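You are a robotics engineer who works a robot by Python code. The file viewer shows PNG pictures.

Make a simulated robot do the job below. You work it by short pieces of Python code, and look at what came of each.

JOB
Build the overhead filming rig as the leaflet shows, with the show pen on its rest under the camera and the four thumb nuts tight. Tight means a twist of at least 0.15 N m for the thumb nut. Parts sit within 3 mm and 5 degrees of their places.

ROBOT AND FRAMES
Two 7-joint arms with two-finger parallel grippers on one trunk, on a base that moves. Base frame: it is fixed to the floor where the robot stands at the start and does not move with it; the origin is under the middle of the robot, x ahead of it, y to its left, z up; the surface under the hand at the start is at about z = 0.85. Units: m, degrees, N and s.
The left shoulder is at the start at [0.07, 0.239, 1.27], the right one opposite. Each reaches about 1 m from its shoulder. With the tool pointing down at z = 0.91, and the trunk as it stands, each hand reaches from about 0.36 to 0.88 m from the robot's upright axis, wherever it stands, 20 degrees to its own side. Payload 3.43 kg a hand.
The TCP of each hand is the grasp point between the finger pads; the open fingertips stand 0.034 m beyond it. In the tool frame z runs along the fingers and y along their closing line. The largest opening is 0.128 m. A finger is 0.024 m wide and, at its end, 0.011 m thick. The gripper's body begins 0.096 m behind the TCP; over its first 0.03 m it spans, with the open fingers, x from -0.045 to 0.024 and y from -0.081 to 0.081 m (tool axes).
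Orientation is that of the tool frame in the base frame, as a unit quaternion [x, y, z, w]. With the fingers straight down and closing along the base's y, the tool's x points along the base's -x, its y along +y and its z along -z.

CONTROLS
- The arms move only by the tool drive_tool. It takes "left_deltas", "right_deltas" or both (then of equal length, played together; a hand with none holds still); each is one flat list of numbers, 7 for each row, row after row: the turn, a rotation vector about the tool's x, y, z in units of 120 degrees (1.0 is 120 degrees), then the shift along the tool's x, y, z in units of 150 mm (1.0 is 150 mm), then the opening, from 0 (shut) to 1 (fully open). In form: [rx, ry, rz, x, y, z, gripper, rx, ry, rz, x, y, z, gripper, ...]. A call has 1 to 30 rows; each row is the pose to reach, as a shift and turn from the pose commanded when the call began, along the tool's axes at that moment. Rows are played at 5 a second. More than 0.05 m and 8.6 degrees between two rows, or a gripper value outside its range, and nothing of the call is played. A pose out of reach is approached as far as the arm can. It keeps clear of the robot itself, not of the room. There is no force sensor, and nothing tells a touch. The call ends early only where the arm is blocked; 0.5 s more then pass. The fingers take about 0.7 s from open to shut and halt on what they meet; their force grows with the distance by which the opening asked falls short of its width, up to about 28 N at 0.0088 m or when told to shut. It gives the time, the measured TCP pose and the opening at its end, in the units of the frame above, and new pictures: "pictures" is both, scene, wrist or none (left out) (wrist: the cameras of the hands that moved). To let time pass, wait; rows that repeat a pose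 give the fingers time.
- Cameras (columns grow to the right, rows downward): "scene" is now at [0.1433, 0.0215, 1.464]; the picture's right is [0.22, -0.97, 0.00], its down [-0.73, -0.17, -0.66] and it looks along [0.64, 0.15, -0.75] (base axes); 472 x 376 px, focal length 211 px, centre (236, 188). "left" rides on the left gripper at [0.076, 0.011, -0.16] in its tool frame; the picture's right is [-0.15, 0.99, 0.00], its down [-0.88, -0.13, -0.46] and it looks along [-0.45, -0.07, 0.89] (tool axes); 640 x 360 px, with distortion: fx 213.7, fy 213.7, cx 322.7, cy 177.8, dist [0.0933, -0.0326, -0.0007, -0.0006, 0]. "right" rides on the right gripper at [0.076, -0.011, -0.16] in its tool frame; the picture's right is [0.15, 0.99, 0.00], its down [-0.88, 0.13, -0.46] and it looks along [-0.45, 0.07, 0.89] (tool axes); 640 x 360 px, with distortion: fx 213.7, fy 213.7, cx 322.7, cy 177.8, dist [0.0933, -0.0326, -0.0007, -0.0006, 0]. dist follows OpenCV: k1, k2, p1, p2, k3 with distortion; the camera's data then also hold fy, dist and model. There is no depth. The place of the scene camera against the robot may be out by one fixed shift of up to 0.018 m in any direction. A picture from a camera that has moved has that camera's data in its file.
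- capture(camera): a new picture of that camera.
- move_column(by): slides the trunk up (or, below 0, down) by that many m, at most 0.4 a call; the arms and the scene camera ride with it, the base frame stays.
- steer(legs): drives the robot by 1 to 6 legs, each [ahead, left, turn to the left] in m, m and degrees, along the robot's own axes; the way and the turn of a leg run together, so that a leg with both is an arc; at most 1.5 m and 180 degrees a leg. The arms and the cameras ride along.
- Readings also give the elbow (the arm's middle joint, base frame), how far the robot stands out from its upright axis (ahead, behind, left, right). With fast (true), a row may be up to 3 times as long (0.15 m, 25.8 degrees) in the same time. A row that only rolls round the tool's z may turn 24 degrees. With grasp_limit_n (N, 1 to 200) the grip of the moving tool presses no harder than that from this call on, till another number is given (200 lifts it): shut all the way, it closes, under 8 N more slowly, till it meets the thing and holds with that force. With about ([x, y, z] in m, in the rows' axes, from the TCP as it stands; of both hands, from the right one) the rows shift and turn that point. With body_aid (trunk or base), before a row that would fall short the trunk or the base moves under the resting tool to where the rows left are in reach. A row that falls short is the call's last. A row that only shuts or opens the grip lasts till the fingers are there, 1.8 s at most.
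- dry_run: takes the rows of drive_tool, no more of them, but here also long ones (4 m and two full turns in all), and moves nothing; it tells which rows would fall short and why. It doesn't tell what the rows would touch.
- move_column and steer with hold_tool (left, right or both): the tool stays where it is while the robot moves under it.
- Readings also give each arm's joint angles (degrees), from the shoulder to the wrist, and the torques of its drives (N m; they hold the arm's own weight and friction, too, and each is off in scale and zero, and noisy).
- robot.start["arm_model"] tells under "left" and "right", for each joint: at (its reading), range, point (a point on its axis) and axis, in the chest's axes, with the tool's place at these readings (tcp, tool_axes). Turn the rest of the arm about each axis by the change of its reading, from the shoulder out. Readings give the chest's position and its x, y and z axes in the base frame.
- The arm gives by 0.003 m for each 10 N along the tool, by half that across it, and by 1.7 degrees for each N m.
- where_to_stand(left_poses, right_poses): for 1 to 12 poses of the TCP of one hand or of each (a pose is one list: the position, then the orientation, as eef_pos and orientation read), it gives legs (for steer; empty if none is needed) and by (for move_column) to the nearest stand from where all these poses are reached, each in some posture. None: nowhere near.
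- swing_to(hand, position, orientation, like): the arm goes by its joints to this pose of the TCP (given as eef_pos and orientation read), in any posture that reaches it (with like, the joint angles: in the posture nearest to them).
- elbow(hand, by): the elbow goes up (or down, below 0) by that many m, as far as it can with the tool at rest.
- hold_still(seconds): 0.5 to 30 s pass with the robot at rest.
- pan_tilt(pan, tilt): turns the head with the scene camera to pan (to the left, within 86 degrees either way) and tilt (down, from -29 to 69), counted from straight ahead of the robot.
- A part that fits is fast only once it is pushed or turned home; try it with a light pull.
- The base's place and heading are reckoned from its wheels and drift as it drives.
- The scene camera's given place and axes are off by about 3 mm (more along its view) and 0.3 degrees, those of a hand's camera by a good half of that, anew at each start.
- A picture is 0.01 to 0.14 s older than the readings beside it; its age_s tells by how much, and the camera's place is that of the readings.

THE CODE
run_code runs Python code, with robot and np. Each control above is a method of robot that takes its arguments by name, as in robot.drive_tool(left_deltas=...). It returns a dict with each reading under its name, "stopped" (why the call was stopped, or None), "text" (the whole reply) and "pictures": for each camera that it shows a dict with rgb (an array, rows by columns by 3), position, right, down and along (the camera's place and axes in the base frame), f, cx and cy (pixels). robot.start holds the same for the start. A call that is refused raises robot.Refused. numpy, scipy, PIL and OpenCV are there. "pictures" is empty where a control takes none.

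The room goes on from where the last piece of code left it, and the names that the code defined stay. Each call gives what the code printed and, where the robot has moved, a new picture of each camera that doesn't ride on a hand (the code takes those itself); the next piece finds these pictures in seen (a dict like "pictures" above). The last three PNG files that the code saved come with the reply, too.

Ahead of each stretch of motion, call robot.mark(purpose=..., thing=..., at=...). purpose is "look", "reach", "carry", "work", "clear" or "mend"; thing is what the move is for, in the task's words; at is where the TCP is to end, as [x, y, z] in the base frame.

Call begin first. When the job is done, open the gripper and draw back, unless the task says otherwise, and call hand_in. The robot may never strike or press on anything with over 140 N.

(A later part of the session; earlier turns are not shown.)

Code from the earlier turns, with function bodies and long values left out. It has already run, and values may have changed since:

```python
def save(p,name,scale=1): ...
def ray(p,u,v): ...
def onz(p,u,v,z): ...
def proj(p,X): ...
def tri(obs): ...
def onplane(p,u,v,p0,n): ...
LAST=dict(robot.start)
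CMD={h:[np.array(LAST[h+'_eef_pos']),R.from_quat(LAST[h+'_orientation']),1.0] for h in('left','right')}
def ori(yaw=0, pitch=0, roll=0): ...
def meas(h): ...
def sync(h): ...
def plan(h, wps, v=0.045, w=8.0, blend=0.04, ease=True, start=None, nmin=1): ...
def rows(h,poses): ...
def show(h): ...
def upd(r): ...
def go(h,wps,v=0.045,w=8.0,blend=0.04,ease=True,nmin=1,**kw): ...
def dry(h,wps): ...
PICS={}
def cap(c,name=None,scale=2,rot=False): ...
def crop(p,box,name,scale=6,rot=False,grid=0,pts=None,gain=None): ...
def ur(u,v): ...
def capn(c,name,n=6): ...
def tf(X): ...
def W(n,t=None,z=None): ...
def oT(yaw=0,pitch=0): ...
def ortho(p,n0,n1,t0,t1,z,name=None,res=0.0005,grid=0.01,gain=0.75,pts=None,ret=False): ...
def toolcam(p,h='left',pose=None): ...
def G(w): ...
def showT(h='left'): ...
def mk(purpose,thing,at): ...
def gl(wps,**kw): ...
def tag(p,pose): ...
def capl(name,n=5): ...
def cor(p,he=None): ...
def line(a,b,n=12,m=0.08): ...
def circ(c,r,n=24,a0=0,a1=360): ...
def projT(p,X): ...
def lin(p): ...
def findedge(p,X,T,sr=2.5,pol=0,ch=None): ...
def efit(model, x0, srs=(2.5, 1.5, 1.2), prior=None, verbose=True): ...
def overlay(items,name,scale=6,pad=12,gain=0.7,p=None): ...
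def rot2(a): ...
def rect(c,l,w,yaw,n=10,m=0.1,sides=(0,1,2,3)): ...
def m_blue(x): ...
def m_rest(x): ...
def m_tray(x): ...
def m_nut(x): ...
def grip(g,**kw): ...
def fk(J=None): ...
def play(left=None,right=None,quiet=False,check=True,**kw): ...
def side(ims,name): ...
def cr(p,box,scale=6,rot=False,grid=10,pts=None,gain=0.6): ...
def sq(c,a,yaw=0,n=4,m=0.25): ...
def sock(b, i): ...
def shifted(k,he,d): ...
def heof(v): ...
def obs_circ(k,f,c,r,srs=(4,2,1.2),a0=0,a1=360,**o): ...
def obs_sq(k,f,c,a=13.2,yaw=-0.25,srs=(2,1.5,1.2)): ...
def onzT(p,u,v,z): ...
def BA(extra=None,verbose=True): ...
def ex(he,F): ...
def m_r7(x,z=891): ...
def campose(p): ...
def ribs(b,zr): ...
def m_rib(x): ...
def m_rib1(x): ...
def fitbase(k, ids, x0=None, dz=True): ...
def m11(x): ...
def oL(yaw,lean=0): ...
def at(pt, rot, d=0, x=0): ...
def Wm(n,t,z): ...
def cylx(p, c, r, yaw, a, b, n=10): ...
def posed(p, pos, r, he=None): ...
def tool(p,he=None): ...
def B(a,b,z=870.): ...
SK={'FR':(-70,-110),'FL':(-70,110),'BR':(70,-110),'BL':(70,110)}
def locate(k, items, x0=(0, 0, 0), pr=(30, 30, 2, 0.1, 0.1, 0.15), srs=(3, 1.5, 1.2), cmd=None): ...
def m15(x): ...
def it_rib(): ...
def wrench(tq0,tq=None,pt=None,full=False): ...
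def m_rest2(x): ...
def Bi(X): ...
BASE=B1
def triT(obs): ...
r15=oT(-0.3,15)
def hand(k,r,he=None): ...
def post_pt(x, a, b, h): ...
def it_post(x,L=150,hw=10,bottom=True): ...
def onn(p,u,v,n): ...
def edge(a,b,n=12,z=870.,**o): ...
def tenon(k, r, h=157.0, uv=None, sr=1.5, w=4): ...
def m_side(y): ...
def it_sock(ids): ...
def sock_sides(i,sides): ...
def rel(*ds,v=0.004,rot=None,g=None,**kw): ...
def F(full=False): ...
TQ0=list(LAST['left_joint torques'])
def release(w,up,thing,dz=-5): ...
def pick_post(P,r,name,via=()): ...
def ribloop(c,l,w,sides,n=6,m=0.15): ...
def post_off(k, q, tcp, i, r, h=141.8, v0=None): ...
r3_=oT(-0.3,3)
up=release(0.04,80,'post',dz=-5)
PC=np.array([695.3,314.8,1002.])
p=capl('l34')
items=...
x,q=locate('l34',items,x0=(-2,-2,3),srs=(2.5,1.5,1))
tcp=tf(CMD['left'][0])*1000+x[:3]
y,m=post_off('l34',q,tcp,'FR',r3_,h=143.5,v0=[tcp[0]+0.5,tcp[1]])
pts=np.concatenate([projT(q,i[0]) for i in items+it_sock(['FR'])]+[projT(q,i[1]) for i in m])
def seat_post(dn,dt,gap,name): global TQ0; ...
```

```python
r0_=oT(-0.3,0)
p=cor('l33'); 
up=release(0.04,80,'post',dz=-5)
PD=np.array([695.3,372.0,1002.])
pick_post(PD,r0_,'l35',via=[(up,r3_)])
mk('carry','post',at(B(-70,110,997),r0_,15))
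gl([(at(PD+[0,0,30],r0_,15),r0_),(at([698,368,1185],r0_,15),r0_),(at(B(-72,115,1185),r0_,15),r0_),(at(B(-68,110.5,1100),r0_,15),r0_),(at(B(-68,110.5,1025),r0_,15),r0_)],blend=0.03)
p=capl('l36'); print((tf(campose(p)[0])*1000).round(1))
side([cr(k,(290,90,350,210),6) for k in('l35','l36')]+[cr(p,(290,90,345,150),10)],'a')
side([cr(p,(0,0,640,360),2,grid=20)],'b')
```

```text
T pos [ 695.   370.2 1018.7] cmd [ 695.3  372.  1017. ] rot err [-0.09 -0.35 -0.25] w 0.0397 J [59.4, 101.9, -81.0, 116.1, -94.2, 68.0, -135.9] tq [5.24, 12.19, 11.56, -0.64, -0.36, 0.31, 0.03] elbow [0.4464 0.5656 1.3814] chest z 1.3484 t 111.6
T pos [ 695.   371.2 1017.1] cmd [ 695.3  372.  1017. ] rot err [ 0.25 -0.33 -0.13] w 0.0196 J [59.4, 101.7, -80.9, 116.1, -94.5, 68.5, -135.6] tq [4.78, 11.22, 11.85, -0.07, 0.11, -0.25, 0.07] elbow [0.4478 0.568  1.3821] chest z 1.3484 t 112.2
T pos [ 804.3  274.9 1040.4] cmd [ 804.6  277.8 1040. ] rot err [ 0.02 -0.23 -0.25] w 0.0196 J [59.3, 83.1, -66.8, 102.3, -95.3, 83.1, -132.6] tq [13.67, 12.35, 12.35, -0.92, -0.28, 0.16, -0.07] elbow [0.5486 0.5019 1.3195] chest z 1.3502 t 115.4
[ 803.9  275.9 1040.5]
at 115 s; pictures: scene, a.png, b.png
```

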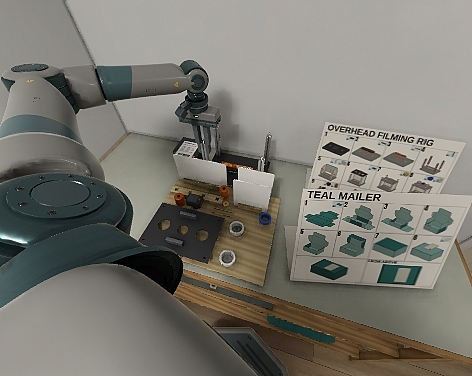

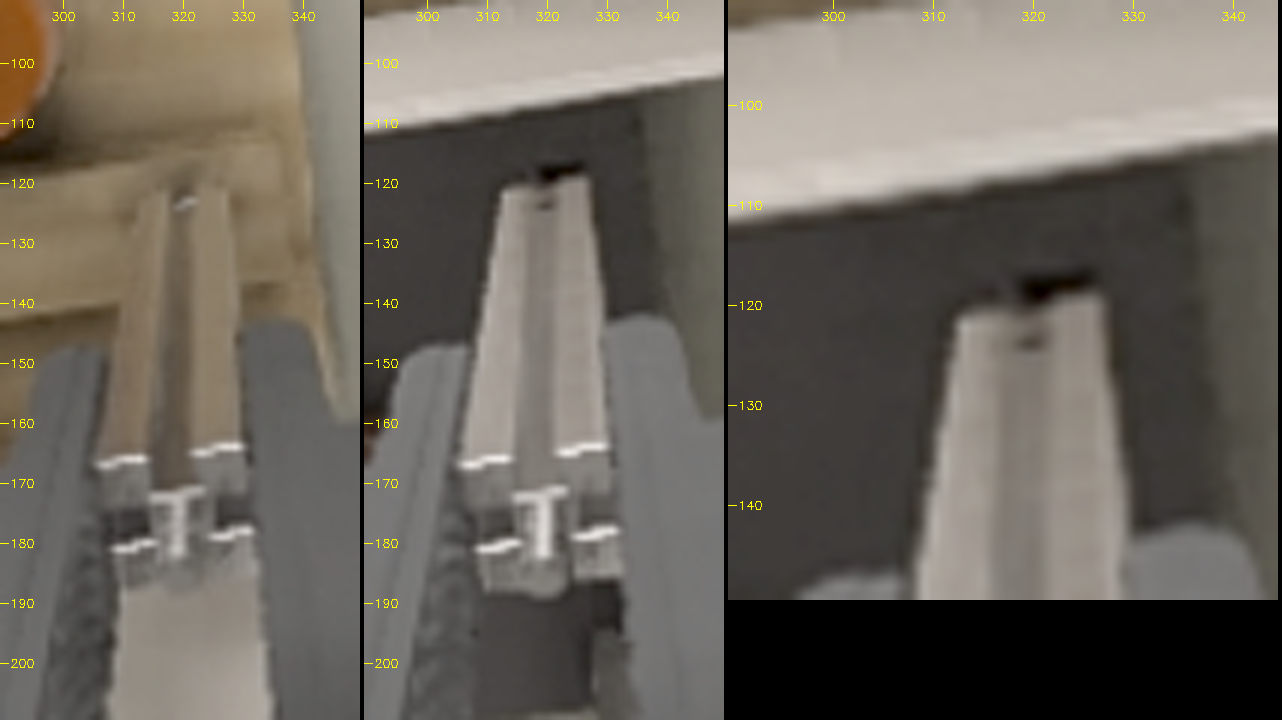

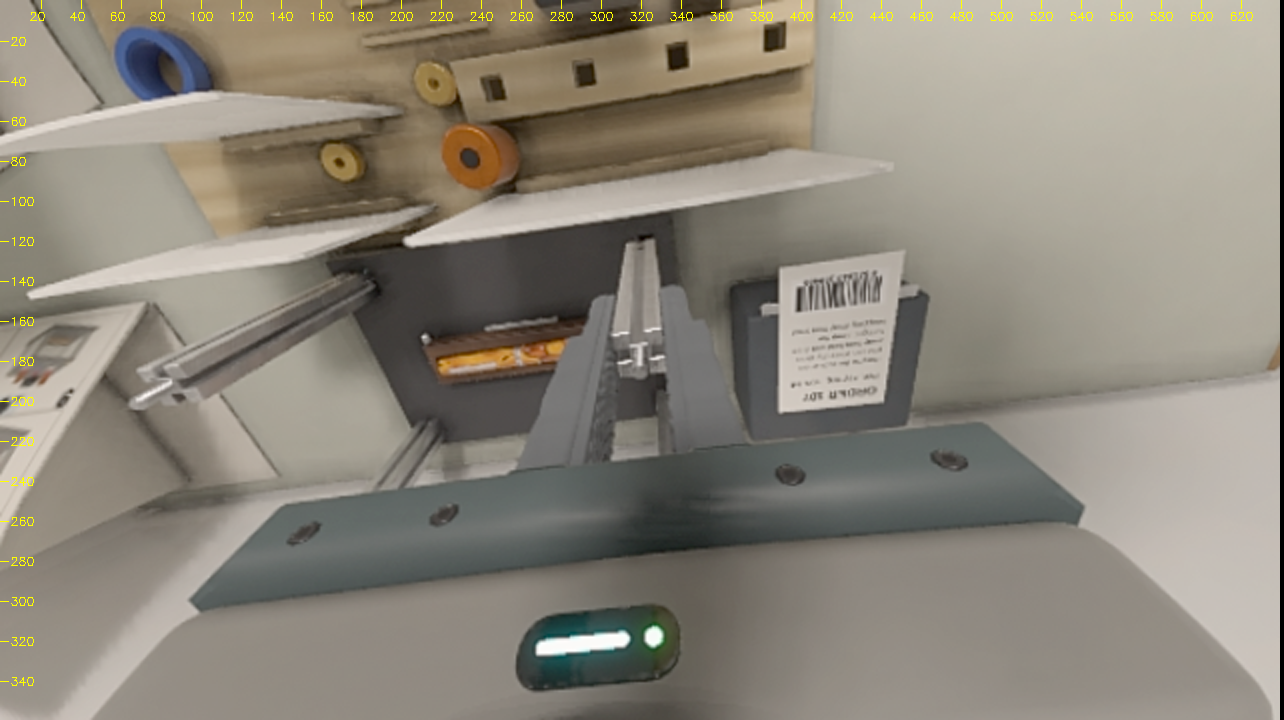

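```python
items=sock_sides('FL',(2,))+edge((-55,130),(-85,130),8,pol=1)+edge((90,-70),(90,10),12,pol=1)+edge((-50,-130),(50,-130),12,pol=1)+[(*line(B(-23.3,25,871),B(-23.3,-25,871),8),dict(pol=-1))]
x,q=locate('l36',items,x0=(-1,-2,1),srs=(2.5,1.5,1),pr=(30,30,1,.03,.03,.05))
tcp=tf(CMD['left'][0])*1000+x[:3]
y,m=post_off('l36',q,tcp,'FL',r0_,h=142.5,v0=[tcp[0]-0.5,tcp[1]])
pts=np.concatenate([projT(q,i[0]) for i in items+it_sock(['FL'])]+[projT(q,i[1]) for i in m])
side([cr(q,(300,100,345,140),20,pts=pts)],'a')
```

```text
fit [ 1.49 -5.24 -1.8   0.01 -0.02 -0.05] sd [0.21 0.15 0.25 0.03 0.04 0.06] med res 0.13 n=46
true TCP [ 806.07  272.56 1038.2 ]
fit [804.96 272.19] sd [0.04 0.03] med res 0.05 n=24
foot offset [ 2.38 -5.13] in hand [-1.11 -0.37]
at 115 s; pictures: a.png
```

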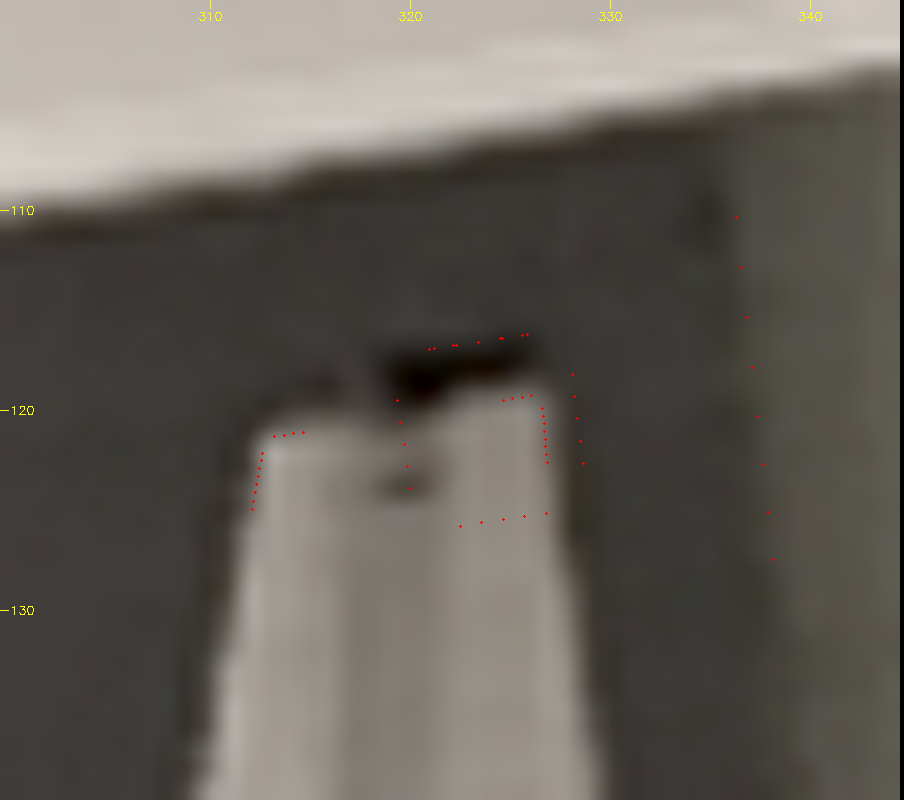

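```python
p=cor('l36'); tcp=tf(campose(p)[0])*1000
sk=efit(lambda y:[(p,*line([y[0]-6.6,y[1]+4,870],[y[0]-6.6,y[1]-4,870],6),dict(pol=1)),(p,*line([y[0]-3.5,y[1]+6.6,870],[y[0]-5.8,y[1]+6.6,870],3),dict(pol=1)),(p,*line([y[0]-5.8,y[1]-6.6,870],[y[0]-3,y[1]-6.6,870],3),dict(pol=1))],onzT(p,322.1,116.9,870)[:2]+[6.6,0],srs=(1.2,1))
y,m=post_off('l36',p,tcp,'FL',r0_,h=142.5,v0=[tcp[0]-0.5,tcp[1]])
d=sk-y; print(d)
assert np.all(abs(d)<5)
print(seat_post(d[0],d[1],13,'pD'))
side([cr(k,(290,90,350,200),7) for k in('l36','pDa','pDb','pDc') if k in PICS],'a')
```

```text
fit [801.35 278.48] sd [0.16 0.22] med res 0.14 n=11
fit [803.44 275.2 ] sd [0.04 0.03] med res 0.05 n=24
foot offset [ 0.86 -2.12] in hand [-0.42 -0.66]
[-2.0866  3.2816]
T pos [ 802.8  278.7 1024. ] cmd [ 802.5  281.1 1022. ] rot err [-0.33 -0.25 -0.25] w 0.0196 J [57.5, 83.1, -67.6, 101.8, -95.7, 80.5, -133.1] tq [12.35, 13.55, 11.8, -1.03, -0.6, 0.51, 0.04] elbow [0.5489 0.5042 1.3173] chest z 1.3502 t 116.9
force [-0.3  1.9 -0.9]
T pos [ 802.2  279.6 1011.5] cmd [ 802.5  281.1 1003. ] rot err [-0.09 -0.35 -0.25] w 0.0196 J [56.5, 82.5, -68.1, 101.1, -96.5, 79.2, -133.1] tq [5.37, 10.73, 6.34, -1.59, -0.65, 0.36, 0.0] elbow [0.55   0.5027 1.3105] chest z 1.3492 t 118.4
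force [  0.3   1.9 -16.9]
pressed z 1012.374562419045
T pos [ 802.3  279.7 1011.5] cmd [ 802.5  281.1 1014.9] rot err [-0.21 -0.24 -0.13] w 0.0196 J [56.5, 82.8, -67.9, 101.7, -96.5, 79.4, -132.7] tq [15.31, 17.96, 14.79, -2.06, -1.05, 0.65, -0.1] elbow [0.5519 0.5041 1.3119] chest z 1.35 t 119.4
force [0.6 4.9 8.4]
pulled z 1012.3683229909468
True
at 119 s; pictures: scene, a.png
```

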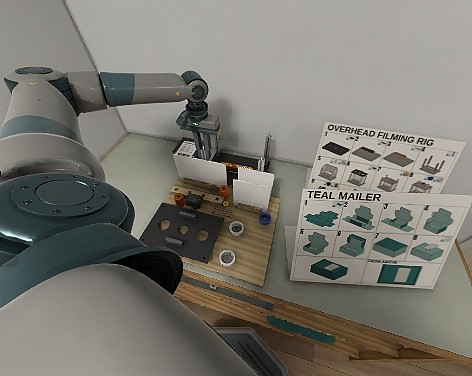

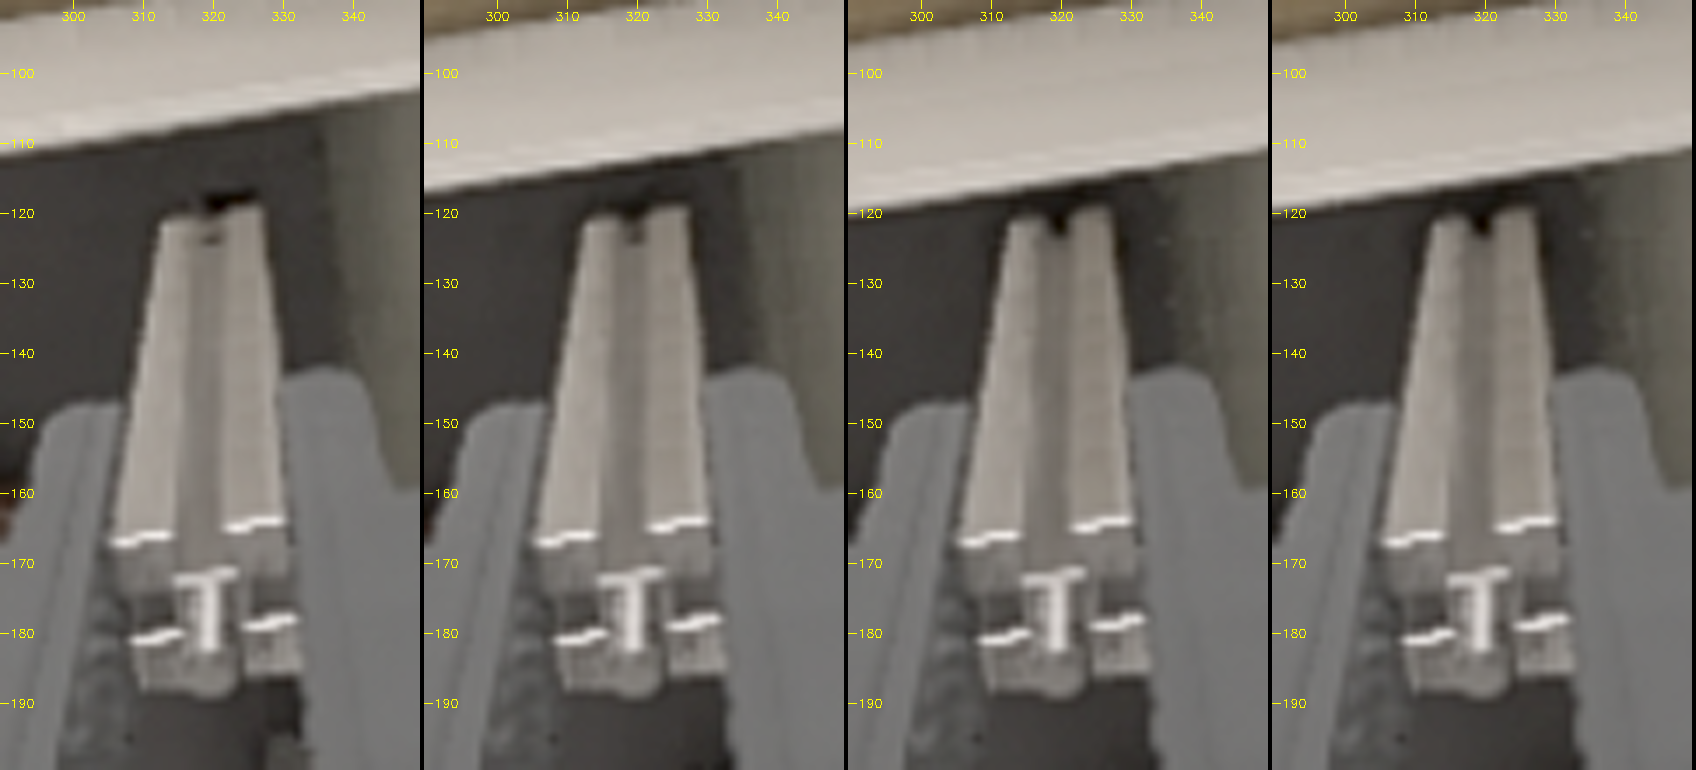

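```python
side([cr('l34',(215,0,420,130),7)],'a')
side([cr('l36',(0,30,460,160),4)],'b')
def m_pan(x,views):
    # x: n, t right, t left, z top, z bottom, lean (n at top - n at bottom)
    n,t0,t1,zt,zb,ln=x; P=lambda t,z,dn=0:np.array([n+dn-ln*(zt-z)/150,t,z]); out=[]
    for k,es in views:
        q=cor(k); cn=tf(q['position'])[0]*1000; far=1.5 if cn<n else -1.5
        for e in es:
            if e=='top': out.append((q,*line(P(t0+10,zt,far),P(t1-10,zt,far),14),{}))
            elif e=='R': out.append((q,*line(P(t0,900,-far),P(t0,zt-10,-far),10),{}))
            elif e=='L': out.append((q,*line(P(t1,900,-far),P(t1,zt-10,-far),10),{}))
    return out
for nm,obs in [('S2 TR',[('l34',252.5,117.5),('l36',14,147),('l2',299,152)]),('S2 TL',[('l34',399.5,94),('l2',385,91.5)]),('S1 TR',[('l34',225,33.5),('l2',268,116)]),('Bk TR',[('l34',457,86),('l36',202,121),('l23',311.5,183),('l2',421,64.5)]),('Bk TL',[('l36',445,82.5),('l23',491,159),('l6',637,267)])]:
    print(nm,triT(obs))
```

```text
S2 TR (array([ 753.3215,    3.4838, 1004.1635]), [array([ 0.6, -2. ]), array([-0.3, -0.7]), array([0.4, 1.8])])
S2 TL (array([757.3614, 132.5967, 996.7409]), [array([0. , 0.3]), array([-0.1, -0.2])])
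S1 TR (array([693.3787,  -0.273 , 991.7513]), [array([ 1.3, -0.7]), array([-0.5,  0.7])])
Bk TR (array([ 757.3035,  176.565 , 1001.8659]), [array([-0.1, -1. ]), array([0.2, 1.1]), array([-0.7, -0.4]), array([ 1.1, -0.3])])
Bk TL (array([ 757.477 ,  383.8009, 1005.8901]), [array([-0.9,  0.3]), array([-0.6,  2.1]), array([ 0.7, -2.1])])
at 119 s; pictures: a.png, b.png
```

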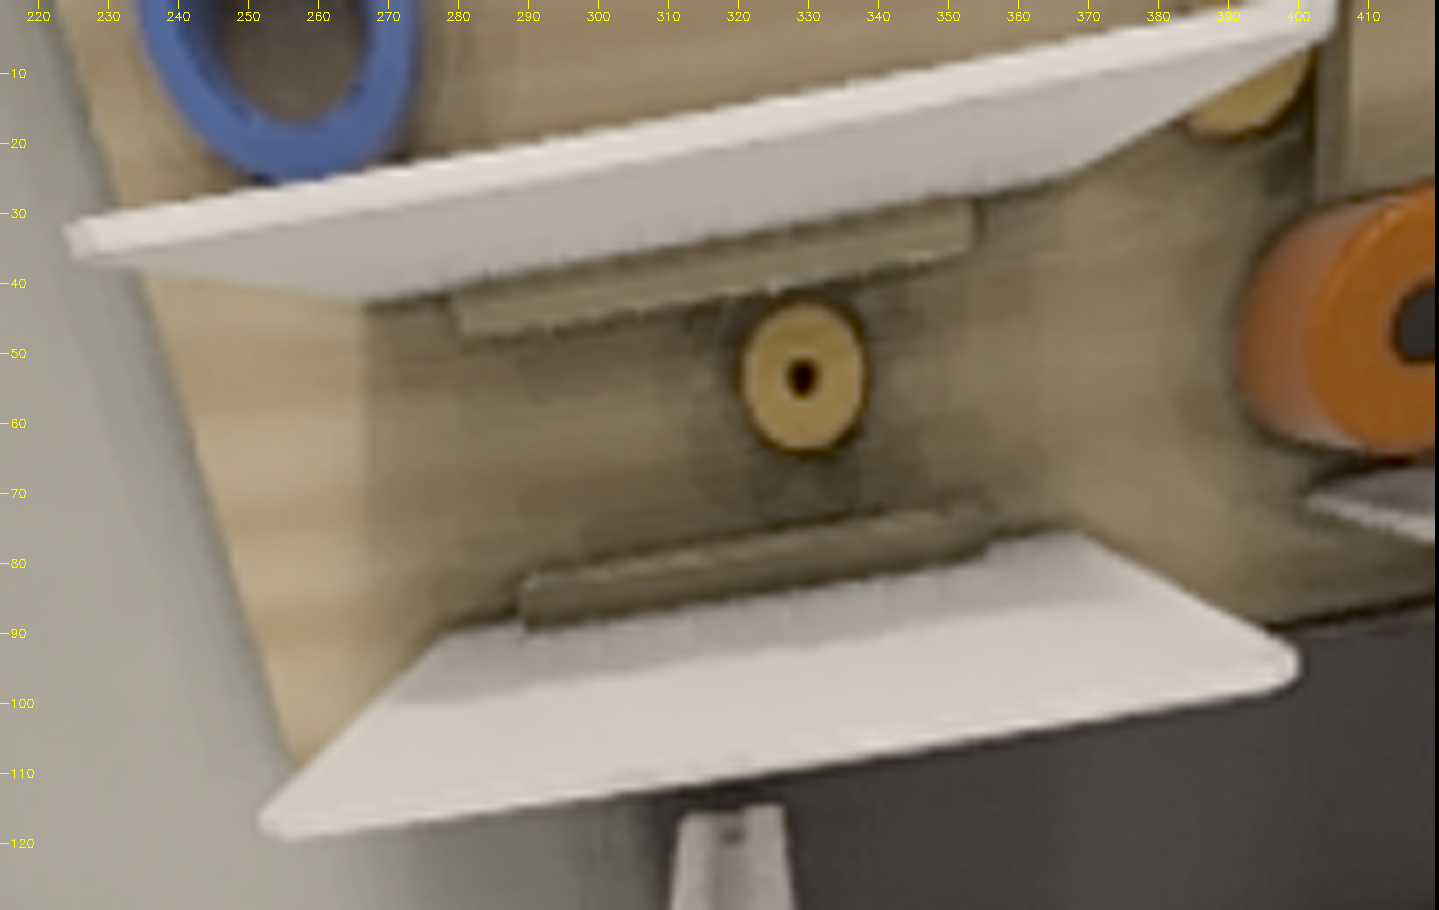

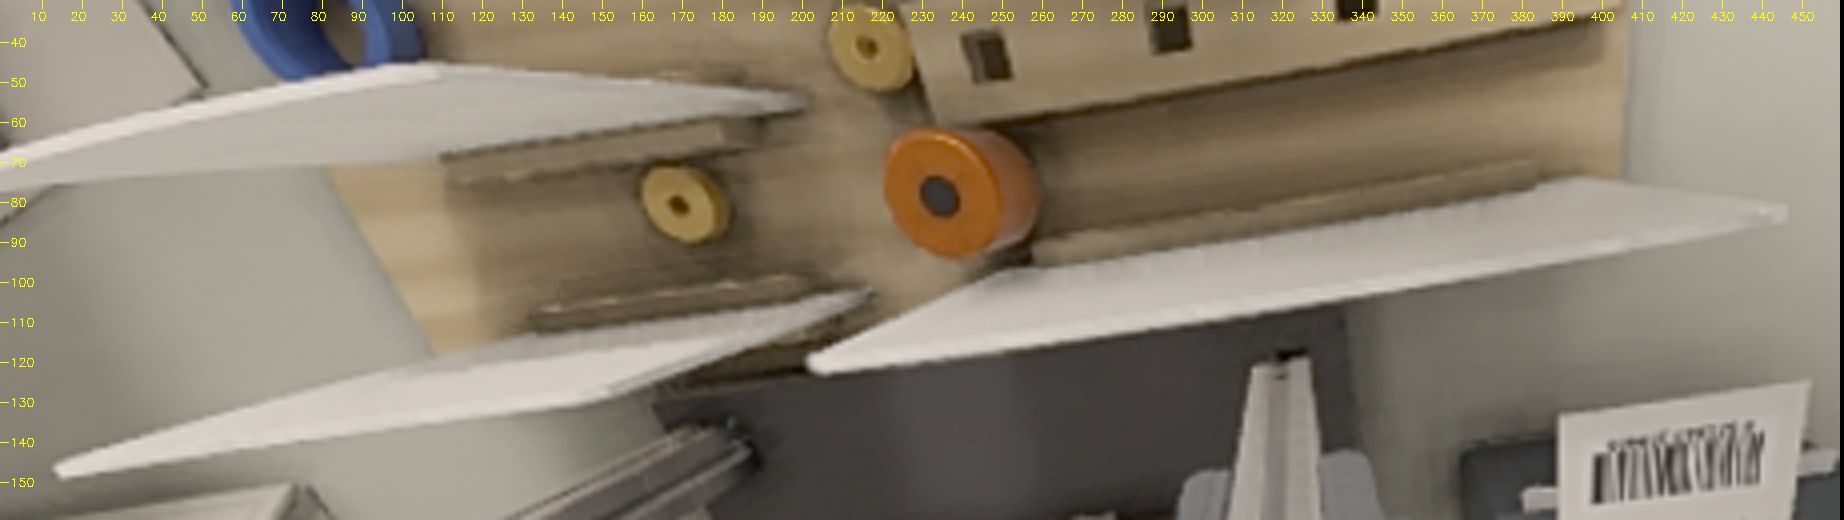

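```python
def fitpan(x0,views,name):
    x=efit(lambda x:m_pan(x,views),x0,prior=[10,10,10,10,.01,1],srs=(4,2.5,1.5))
    ims=[]
    for k,es in views:
        pts=np.concatenate([projT(i[0],i[1]) for i in m_pan(x,[(k,es)])]); lo=np.maximum(pts.min(0)-15,0); hi=np.minimum(pts.max(0)+15,[640,360])
        ims.append(cr(k,(*lo,*hi),2,pts=pts,grid=0,gain=1.2))
    side(ims,name); return x
xS2=fitpan([756,3,131,1008,860,0],[('l34',['top','R','L']),('l2',['top','R','L']),('l23',['L']),('l36',['top','R'])],'a')
xS1=fitpan([696,3,131,1008,860,0],[('l34',['top','R','L']),('l23',['top','L']),('l36',['top']),('l12',['L'])],'b')
xBk=fitpan([757,176,384,1008,860,0],[('l36',['top','R','L']),('l23',['top','L']),('l34',['top']),('l2',['R'])],'c')
```

```text
fit [756.09  -2.15 132.05 998.4  860.    -1.72] sd [0.67 0.94 0.39 3.69 0.03 1.31] med res 0.42 n=96
fit [ 695.61    6.38  131.55 1005.37  860.     -1.69] sd [0.13 1.03 0.24 0.38 0.02 0.52] med res 0.32 n=81
fit [ 757.    174.56  384.26 1006.36  860.      0.61] sd [0.19 0.36 0.66 0.63 0.02 0.6 ] med res 0.29 n=75
at 119 s; pictures: a.png, b.png, c.png
```

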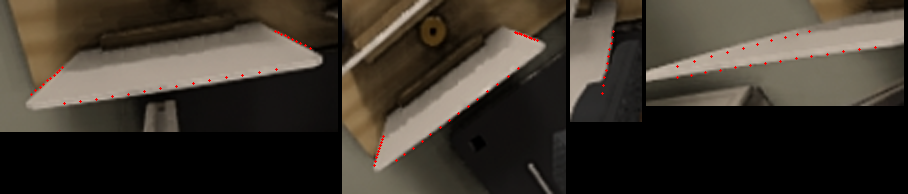

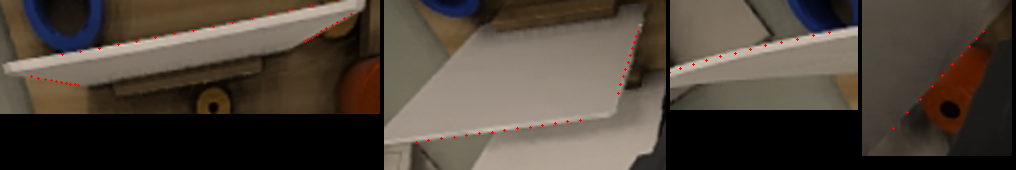

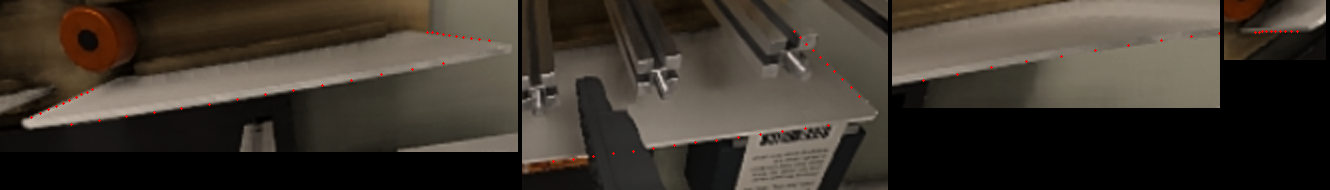

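```python
rP=oT(89.7,20); rS=oT(-0.5,20)
up=release(0.04,75,'post',dz=-5)
S2=np.array([756.3,68,990.])
mk('reach','side panel',at(S2,rP,18))
gl([(up,r0_),(Wm(770,130,1095),oT(60,12),G(0.03)),(at(S2+[0,0,70],rP,18),rP,G(0.024)),(at(S2+[0,0,42],rP,18),rP)],blend=0.03)
p=capl('l37'); print((tf(campose(p)[0])*1000).round(1))
side([cr(p,(0,0,640,360),2,grid=20,gain=1),cr(p,(280,0,360,240),4,gain=1.2)],'a')
```

```text
T pos [ 755.9   61.3 1053.3] cmd [ 756.3   61.8 1048.9] rot err [-0.4  -0.13 -0.05] w 0.0243 J [81.4, 52.5, -89.4, 106.9, -99.5, 105.0, -6.8] tq [22.68, 2.9, 12.07, 0.04, -0.43, 0.51, -0.05] elbow [0.6835 0.3167 1.3042] chest z 1.3486 t 124.9
[ 757.1   61.7 1052.5]
at 125 s; pictures: scene, a.png
```

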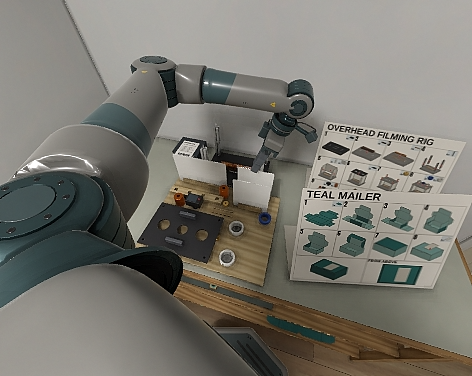

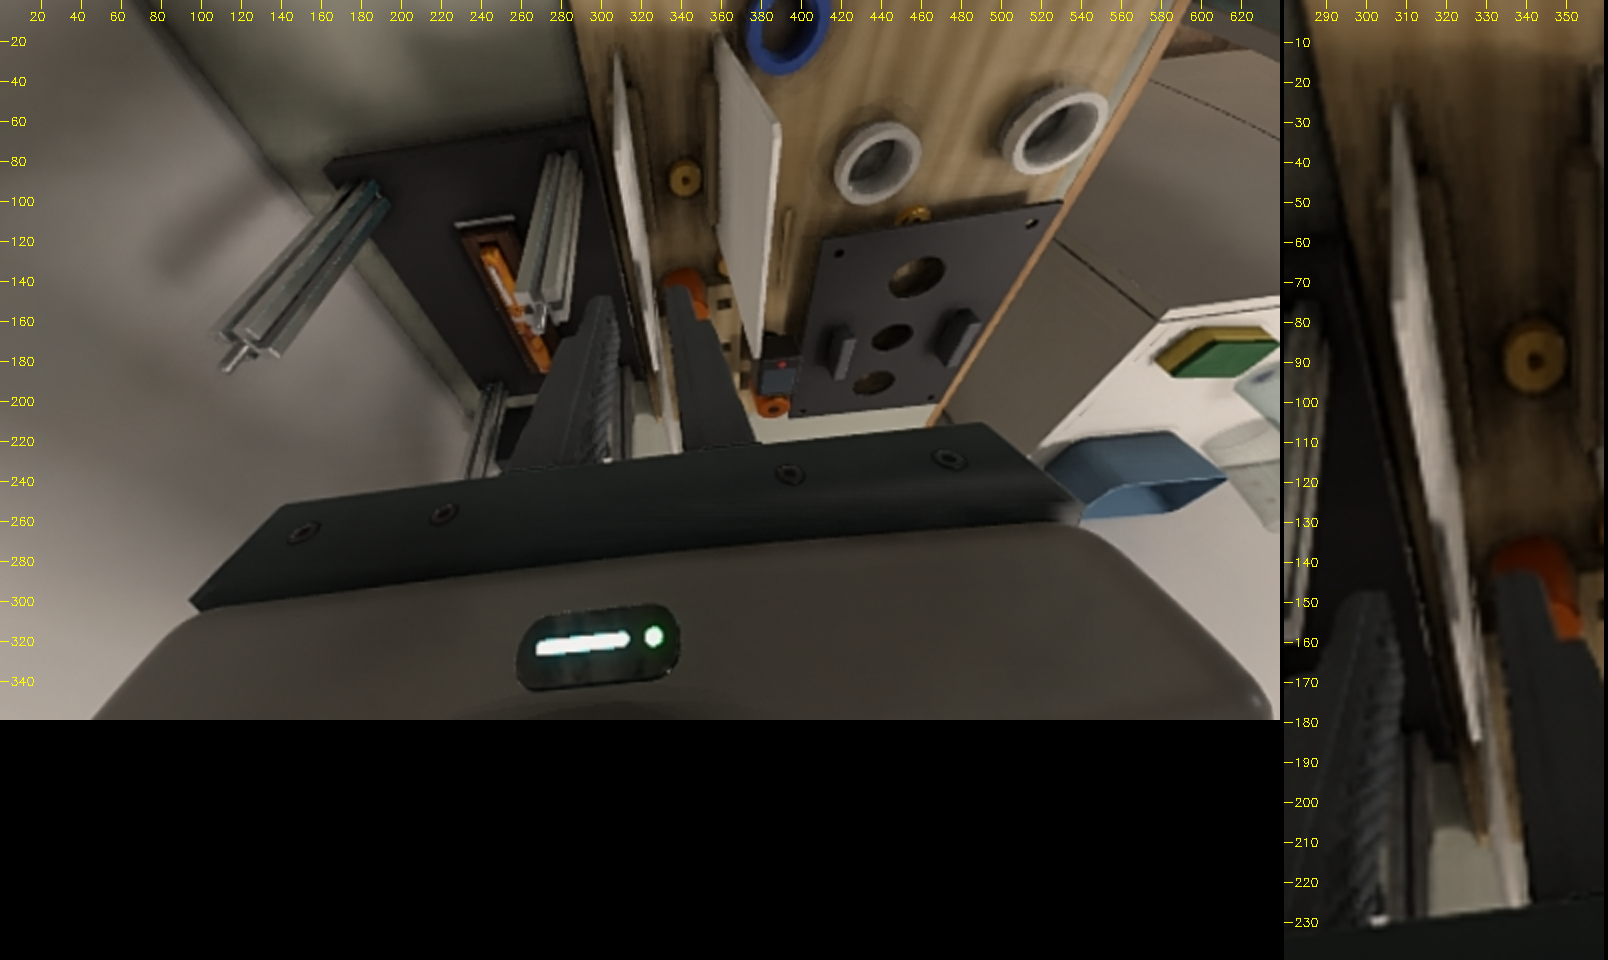

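```python
q=posed('l37',*CMD['left'][:2])
for nm,u,v,z in(('top near',307.8,77,1006),('top far',327.2,185,1006),('bot near',307.3,26,862),('S1 top near',388,63,1006),('S1 top far',379,178,1006)): print(nm,onzT(p,u,v,z))
def m_top(x,p,t0=15,t1=120):
    P=lambda t,s:np.array([x[0]+x[1]*(t-68)/64+s*x[2],t,1006.])
    return [(p,*line(P(t0,1),P(t1,1),16),{}),(p,*line(P(t1-35,-1),P(t1,-1),8),{})]
xx=efit(lambda x:m_top(x,p),[757,0,1.5],srs=(2,1.2))
xx=efit(lambda x:m_top(x,p),[695.6,0,1.5],srs=(2,1.2))
side([cr(p,(295,15,345,200),7,gain=1.3),cr(p,(345,10,400,190),7,gain=1.3)],'a')
```

```text
top near [ 755.8739    4.6838 1006.    ]
top far [ 757.6093  131.7652 1006.    ]
bot near [756.1799   5.146  862.    ]
S1 top near [ 695.6945    5.2364 1006.    ]
S1 top far [ 695.7782  131.4693 1006.    ]
fit [755.98   0.73   1.64] sd [0.02 0.03 0.02] med res 0.04 n=17
fit [695.71   0.67   1.31] sd [0.06 0.14 0.07] med res 0.12 n=23
at 125 s; pictures: a.png
```

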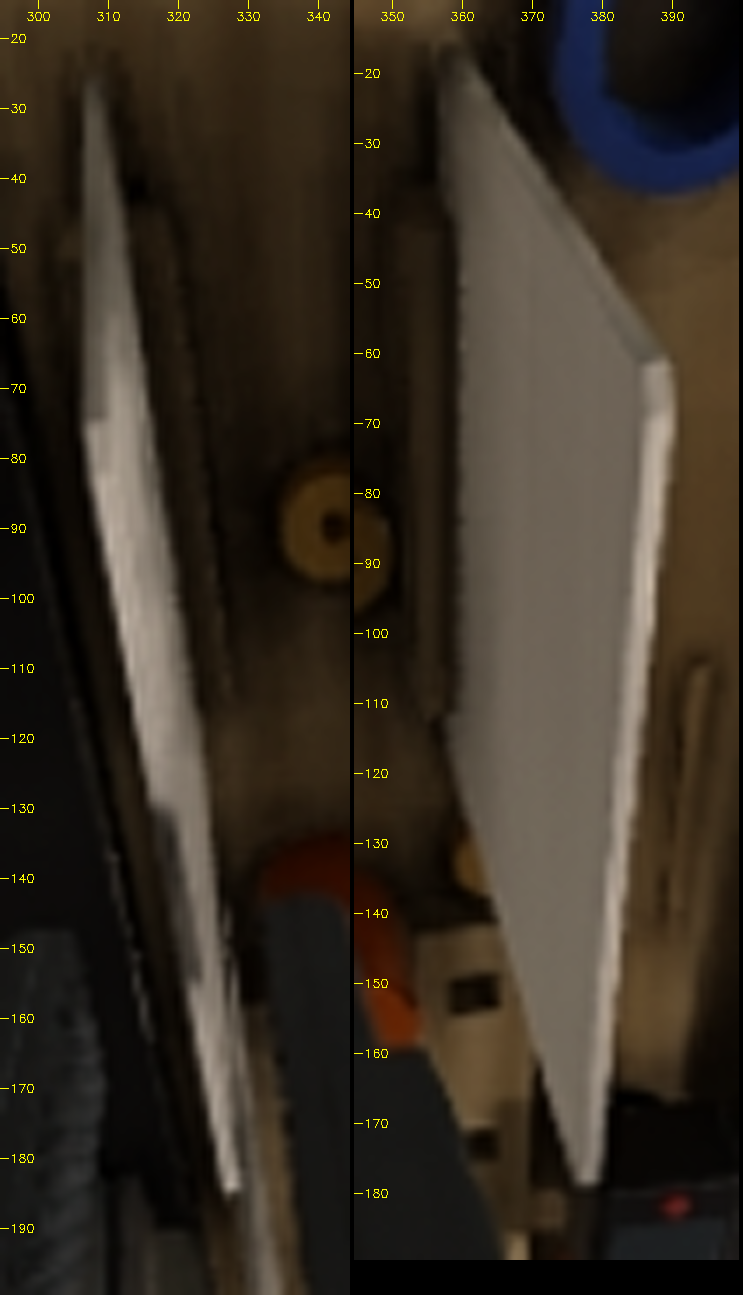

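```python
rP=oT(89.5,20); S2=np.array([755.6,68.4,986.5])
mk('reach','side panel',at(S2,rP,18))
gl([(at(S2,rP,18),rP,G(0.018))],v=0.02)
grip(0); p=capl('l38'); print((tf(campose(p)[0])*1000).round(1))
mk('carry','side panel',at(B(0,-110,997),rS,18))
gl([(at(S2+[0,0,30],rP,18),rP),(at(S2+[-5,0,192],rP,18),rP),(at(B(-25,-108,1180),oT(10,20),18),oT(10,20)),(at(B(0,-109,1172),rS,18),rS),(at(B(0,-109,1154),rS,18),rS)],v=0.04,blend=0.015)
p=capl('l39'); print((tf(campose(p)[0])*1000).round(1))
side([cr('l38',(280,0,360,240),4,gain=1.0),cr(p,(280,0,360,240),4,gain=1.0),cr(p,(0,0,640,360),2,grid=20,gain=1)],'a')
```

```text
T pos [ 756.5   62.2 1005.7] cmd [ 755.5   62.2 1003.4] rot err [-0.32 -0.05  0.17] w 0.0191 J [78.0, 51.6, -92.4, 105.1, -102.9, 100.1, -6.8] tq [22.45, 3.22, 11.7, 0.15, -0.35, 0.49, 0.01] elbow [0.6803 0.3105 1.2899] chest z 1.351 t 126.3
T pos [ 756.6   62.3 1005.6] cmd [ 755.5   62.2 1003.4] rot err [-0.06 -0.25  0.05] w 0.0024 J [78.0, 51.6, -92.4, 105.2, -103.1, 100.1, -6.7] tq [23.06, 3.81, 12.02, -0.54, -0.58, 0.67, 0.05] elbow [0.6823 0.3077 1.2914] chest z 1.351 t 127.1
[ 755.2   62.2 1005.2]
T pos [ 862.3   58.8 1173.4] cmd [ 864.4   57.7 1170.9] rot err [-0.1  -0.24 -0.33] w 0.0024 J [109.1, 60.6, -108.5, 107.2, -101.5, 80.0, -104.3] tq [20.93, -5.34, 12.53, -2.64, -0.74, 0.05, -0.01] elbow [0.6522 0.3752 1.4154] chest z 1.3493 t 131.4
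[ 863.1   57.5 1173. ]
at 131 s; pictures: scene, a.png
```

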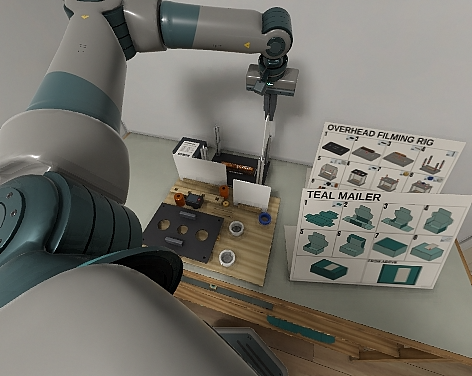

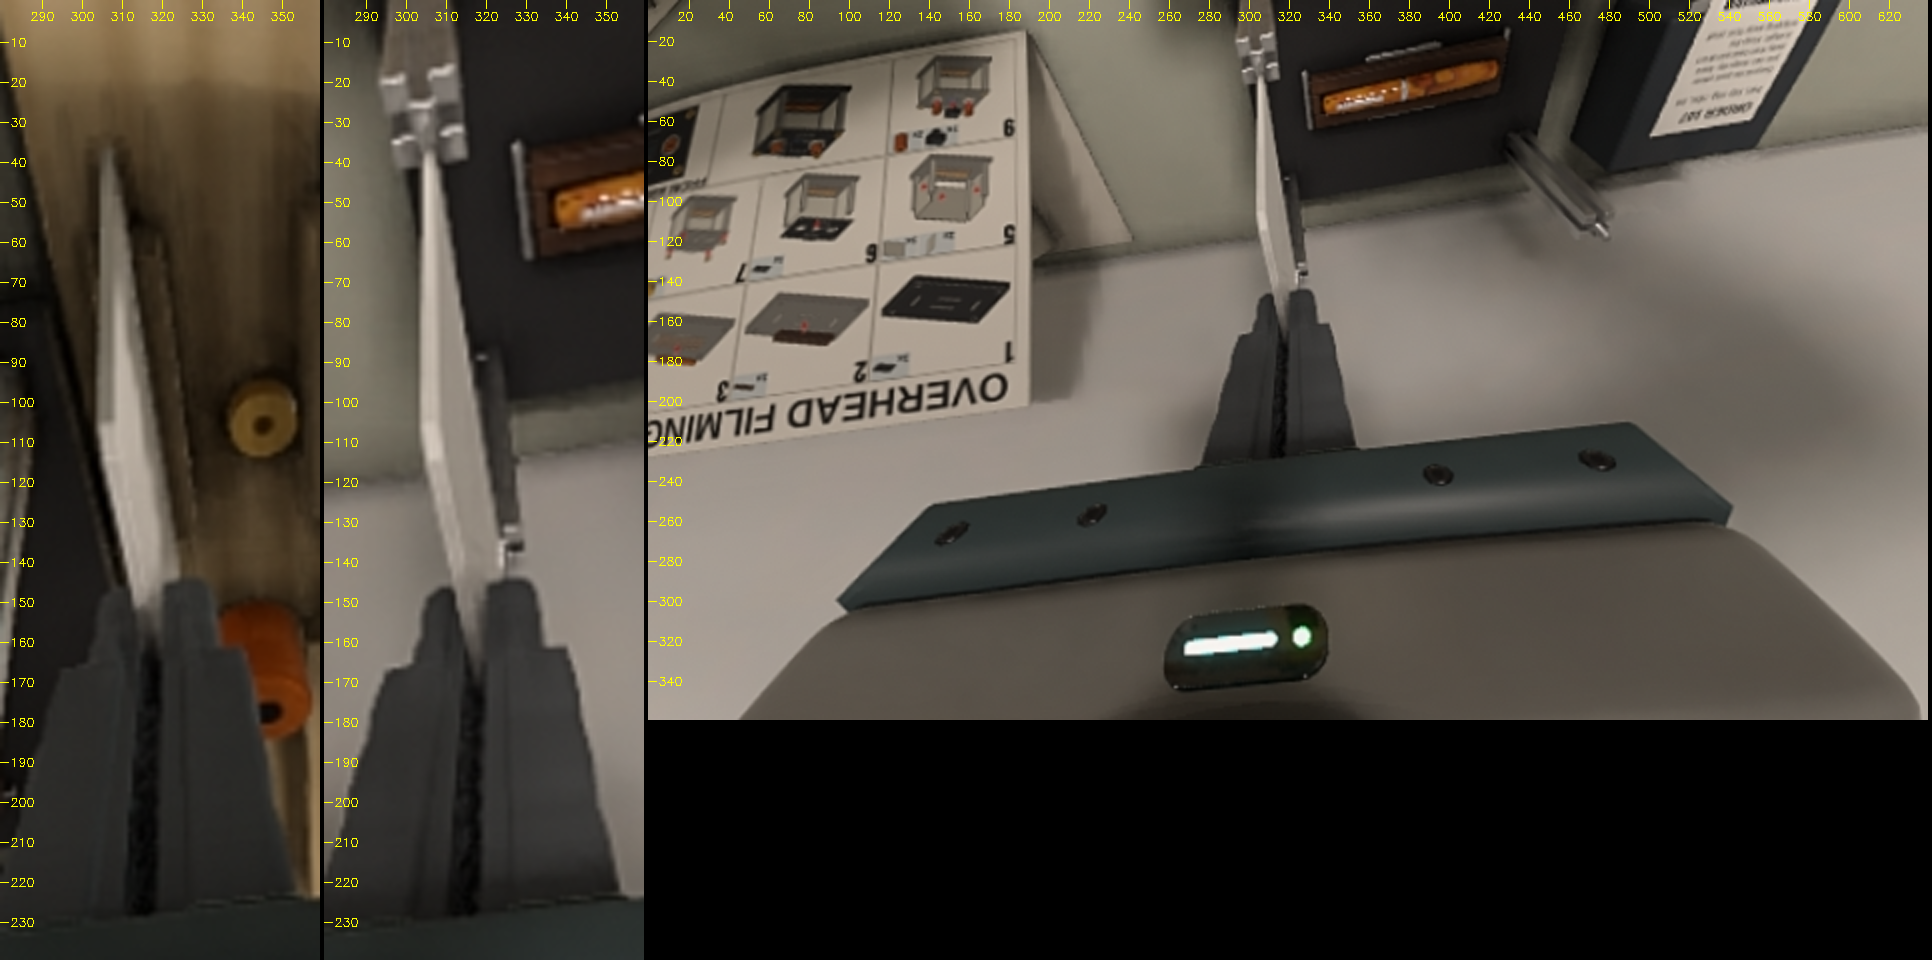

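```python
def post_top(i,z=1020.,corners=((1,1),(1,-1),(-1,1),(-1,-1))):
    a,b=SK[i]; pts=[]
    for sa,sb in corners:
        for da,db in((2.5,2.5),(2.5,10),(10,10),(10,2.5)): pts.append(B(a+sa*da,b+sb*db,z))
    return np.array(pts)
q=cor('l39'); tcp=tf(campose(q)[0])*1000
pts=np.concatenate([projT(q,post_top(i)) for i in('FR','BR','BL')]+[projT(q,[B(*SK[i],1036) for i in('FR','BR','BL')])])
side([cr(q,(288,5,322,55),16,gain=1.2,pts=pts),cr(q,(305,115,340,155),16,gain=1.2,pts=pts),cr(q,(460,95,490,125),16,gain=1.2,pts=pts)],'a')
```

```text
at 131 s; pictures: a.png
```

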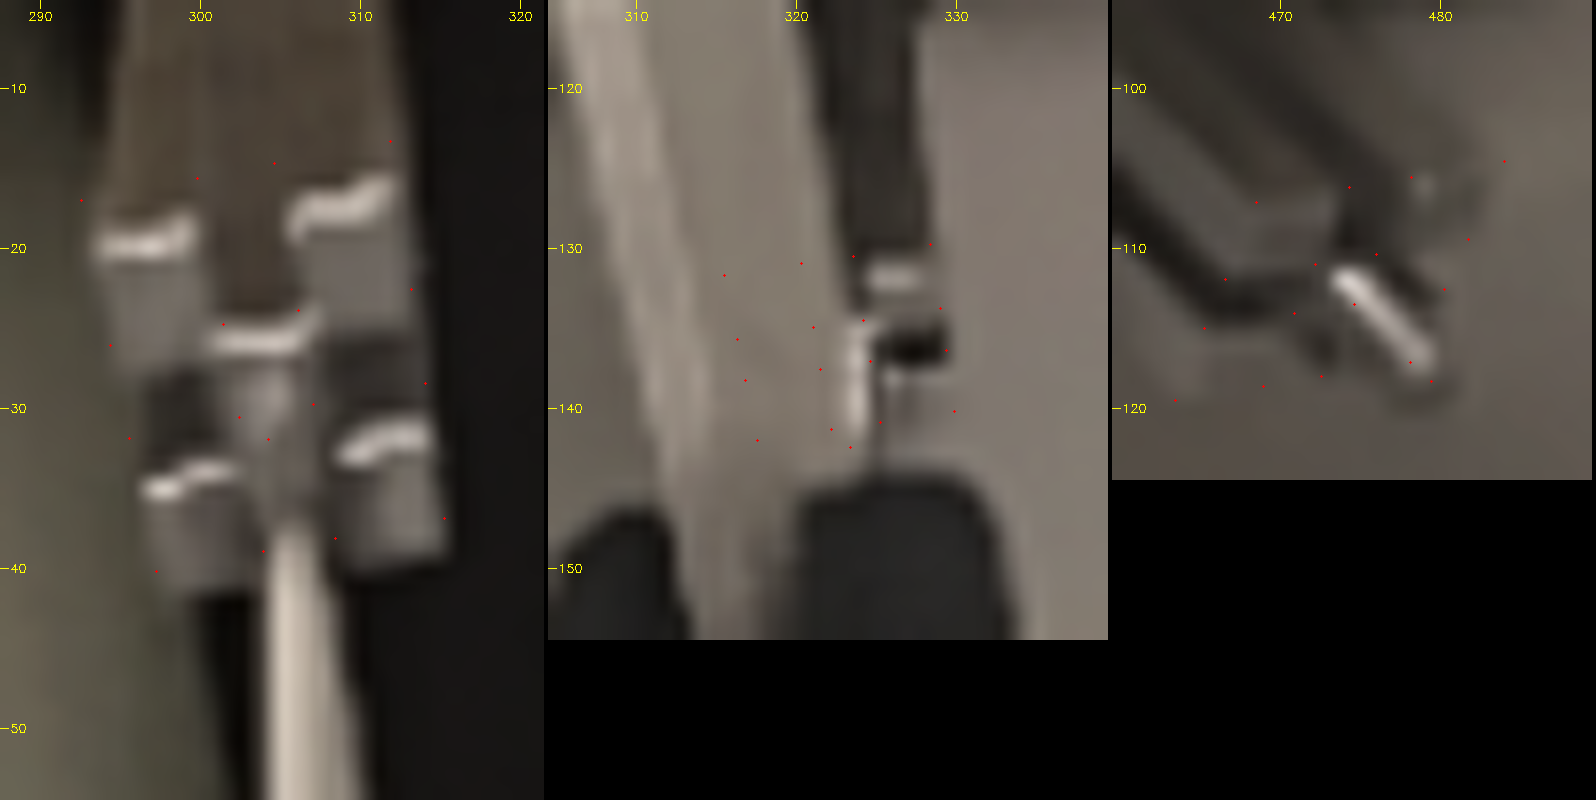

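```python
def L2(c,p0,p1,n=4,z=1020.,m=0.15): M=rot2(BASE[2]); return line(np.r_[c[:2],z]+M@np.r_[p0,0],np.r_[c[:2],z]+M@np.r_[p1,0],n,m)
def vline(c,a,b,z0=985,z1=1017,n=8): M=rot2(BASE[2]); return line(np.r_[c[:2],z0]+M@[a,b,0],np.r_[c[:2],z1]+M@[a,b,0],n)
def m_FR(y): return [(q,*L2(y,(-10,-10),(-2.5,-10)),{}),(q,*L2(y,(2.5,-10),(10,-10)),{}),(q,*L2(y,(-10,10),(-2.5,10)),{}),(q,*L2(y,(2.5,10),(10,10)),{}),(q,*L2(y,(10,3.5),(10,10)),{}),(q,*L2(y,(10,-6),(10,-10),3),{}),(q,*L2(y,(-2.5,-5),(-2.5,-10)),{}),(q,*L2(y,(-2.5,5),(-2.5,10)),{})]
fr=efit(m_FR,B(*SK['FR'])[:2]+[2,0.5],srs=(1.5,1))
def m_BR(y): return [(q,*vline(y,-10,10,990,1015),{}),(q,*L2(y,(-2.5,4),(-2.5,9),3),dict(pol=0)),(q,*L2(y,(2.5,5),(2.5,9),3),{})]
br=efit(m_BR,B(*SK['BR'])[:2]+[2,0],srs=(1.2,1))
def m_sp(y,nc,zb,W_=128.5):
    P=lambda a,s,h:np.array([nc+a,y[0]+y[1]*a/64+y[2]*h/146+s*1.5,zb+h])
    return [(q,*line(P(-W_/2,-1,12),P(-W_/2,-1,135),16),{}),(q,*line(P(-55,1,0),P(50,1,0),16),{}),(q,*line(P(-55,-1,146),P(-25,-1,146),8),{})]
sp=efit(lambda y:m_sp(y,tcp[0]+6,tcp[2]-145.2),[tcp[1],0,0],srs=(2,1.2,1))
print('tcp',tcp,'posts mid',(fr+br)/2,'half diff',(br-fr)/2)
pts=np.concatenate([projT(q,i[1]) for i in m_FR(fr)+m_BR(br)+m_sp(sp,tcp[0]+6,tcp[2]-145.2)]+[projT(q,[[tcp[0]+6-64.25,sp[0],tcp[2]-145.2+h] for h in(0,5,141,146)])])
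side([cr(q,(288,5,335,85),12,gain=1.2,pts=pts),cr(q,(295,80,340,155),12,gain=1.2,pts=pts)],'a')
```

```text
fit [802.26  57.45] sd [0.03 0.05] med res 0.09 n=31
fit [942.26  56.44] sd [0.14 0.1 ] med res 0.10 n=14
fit [56.82 -1.12  0.01] sd [0.07 0.09 0.1 ] med res 0.12 n=40
tcp [ 863.0738   57.4756 1173.0491] posts mid [872.2609  56.9478] half diff [69.9981 -0.5065]
at 131 s; pictures: a.png
```

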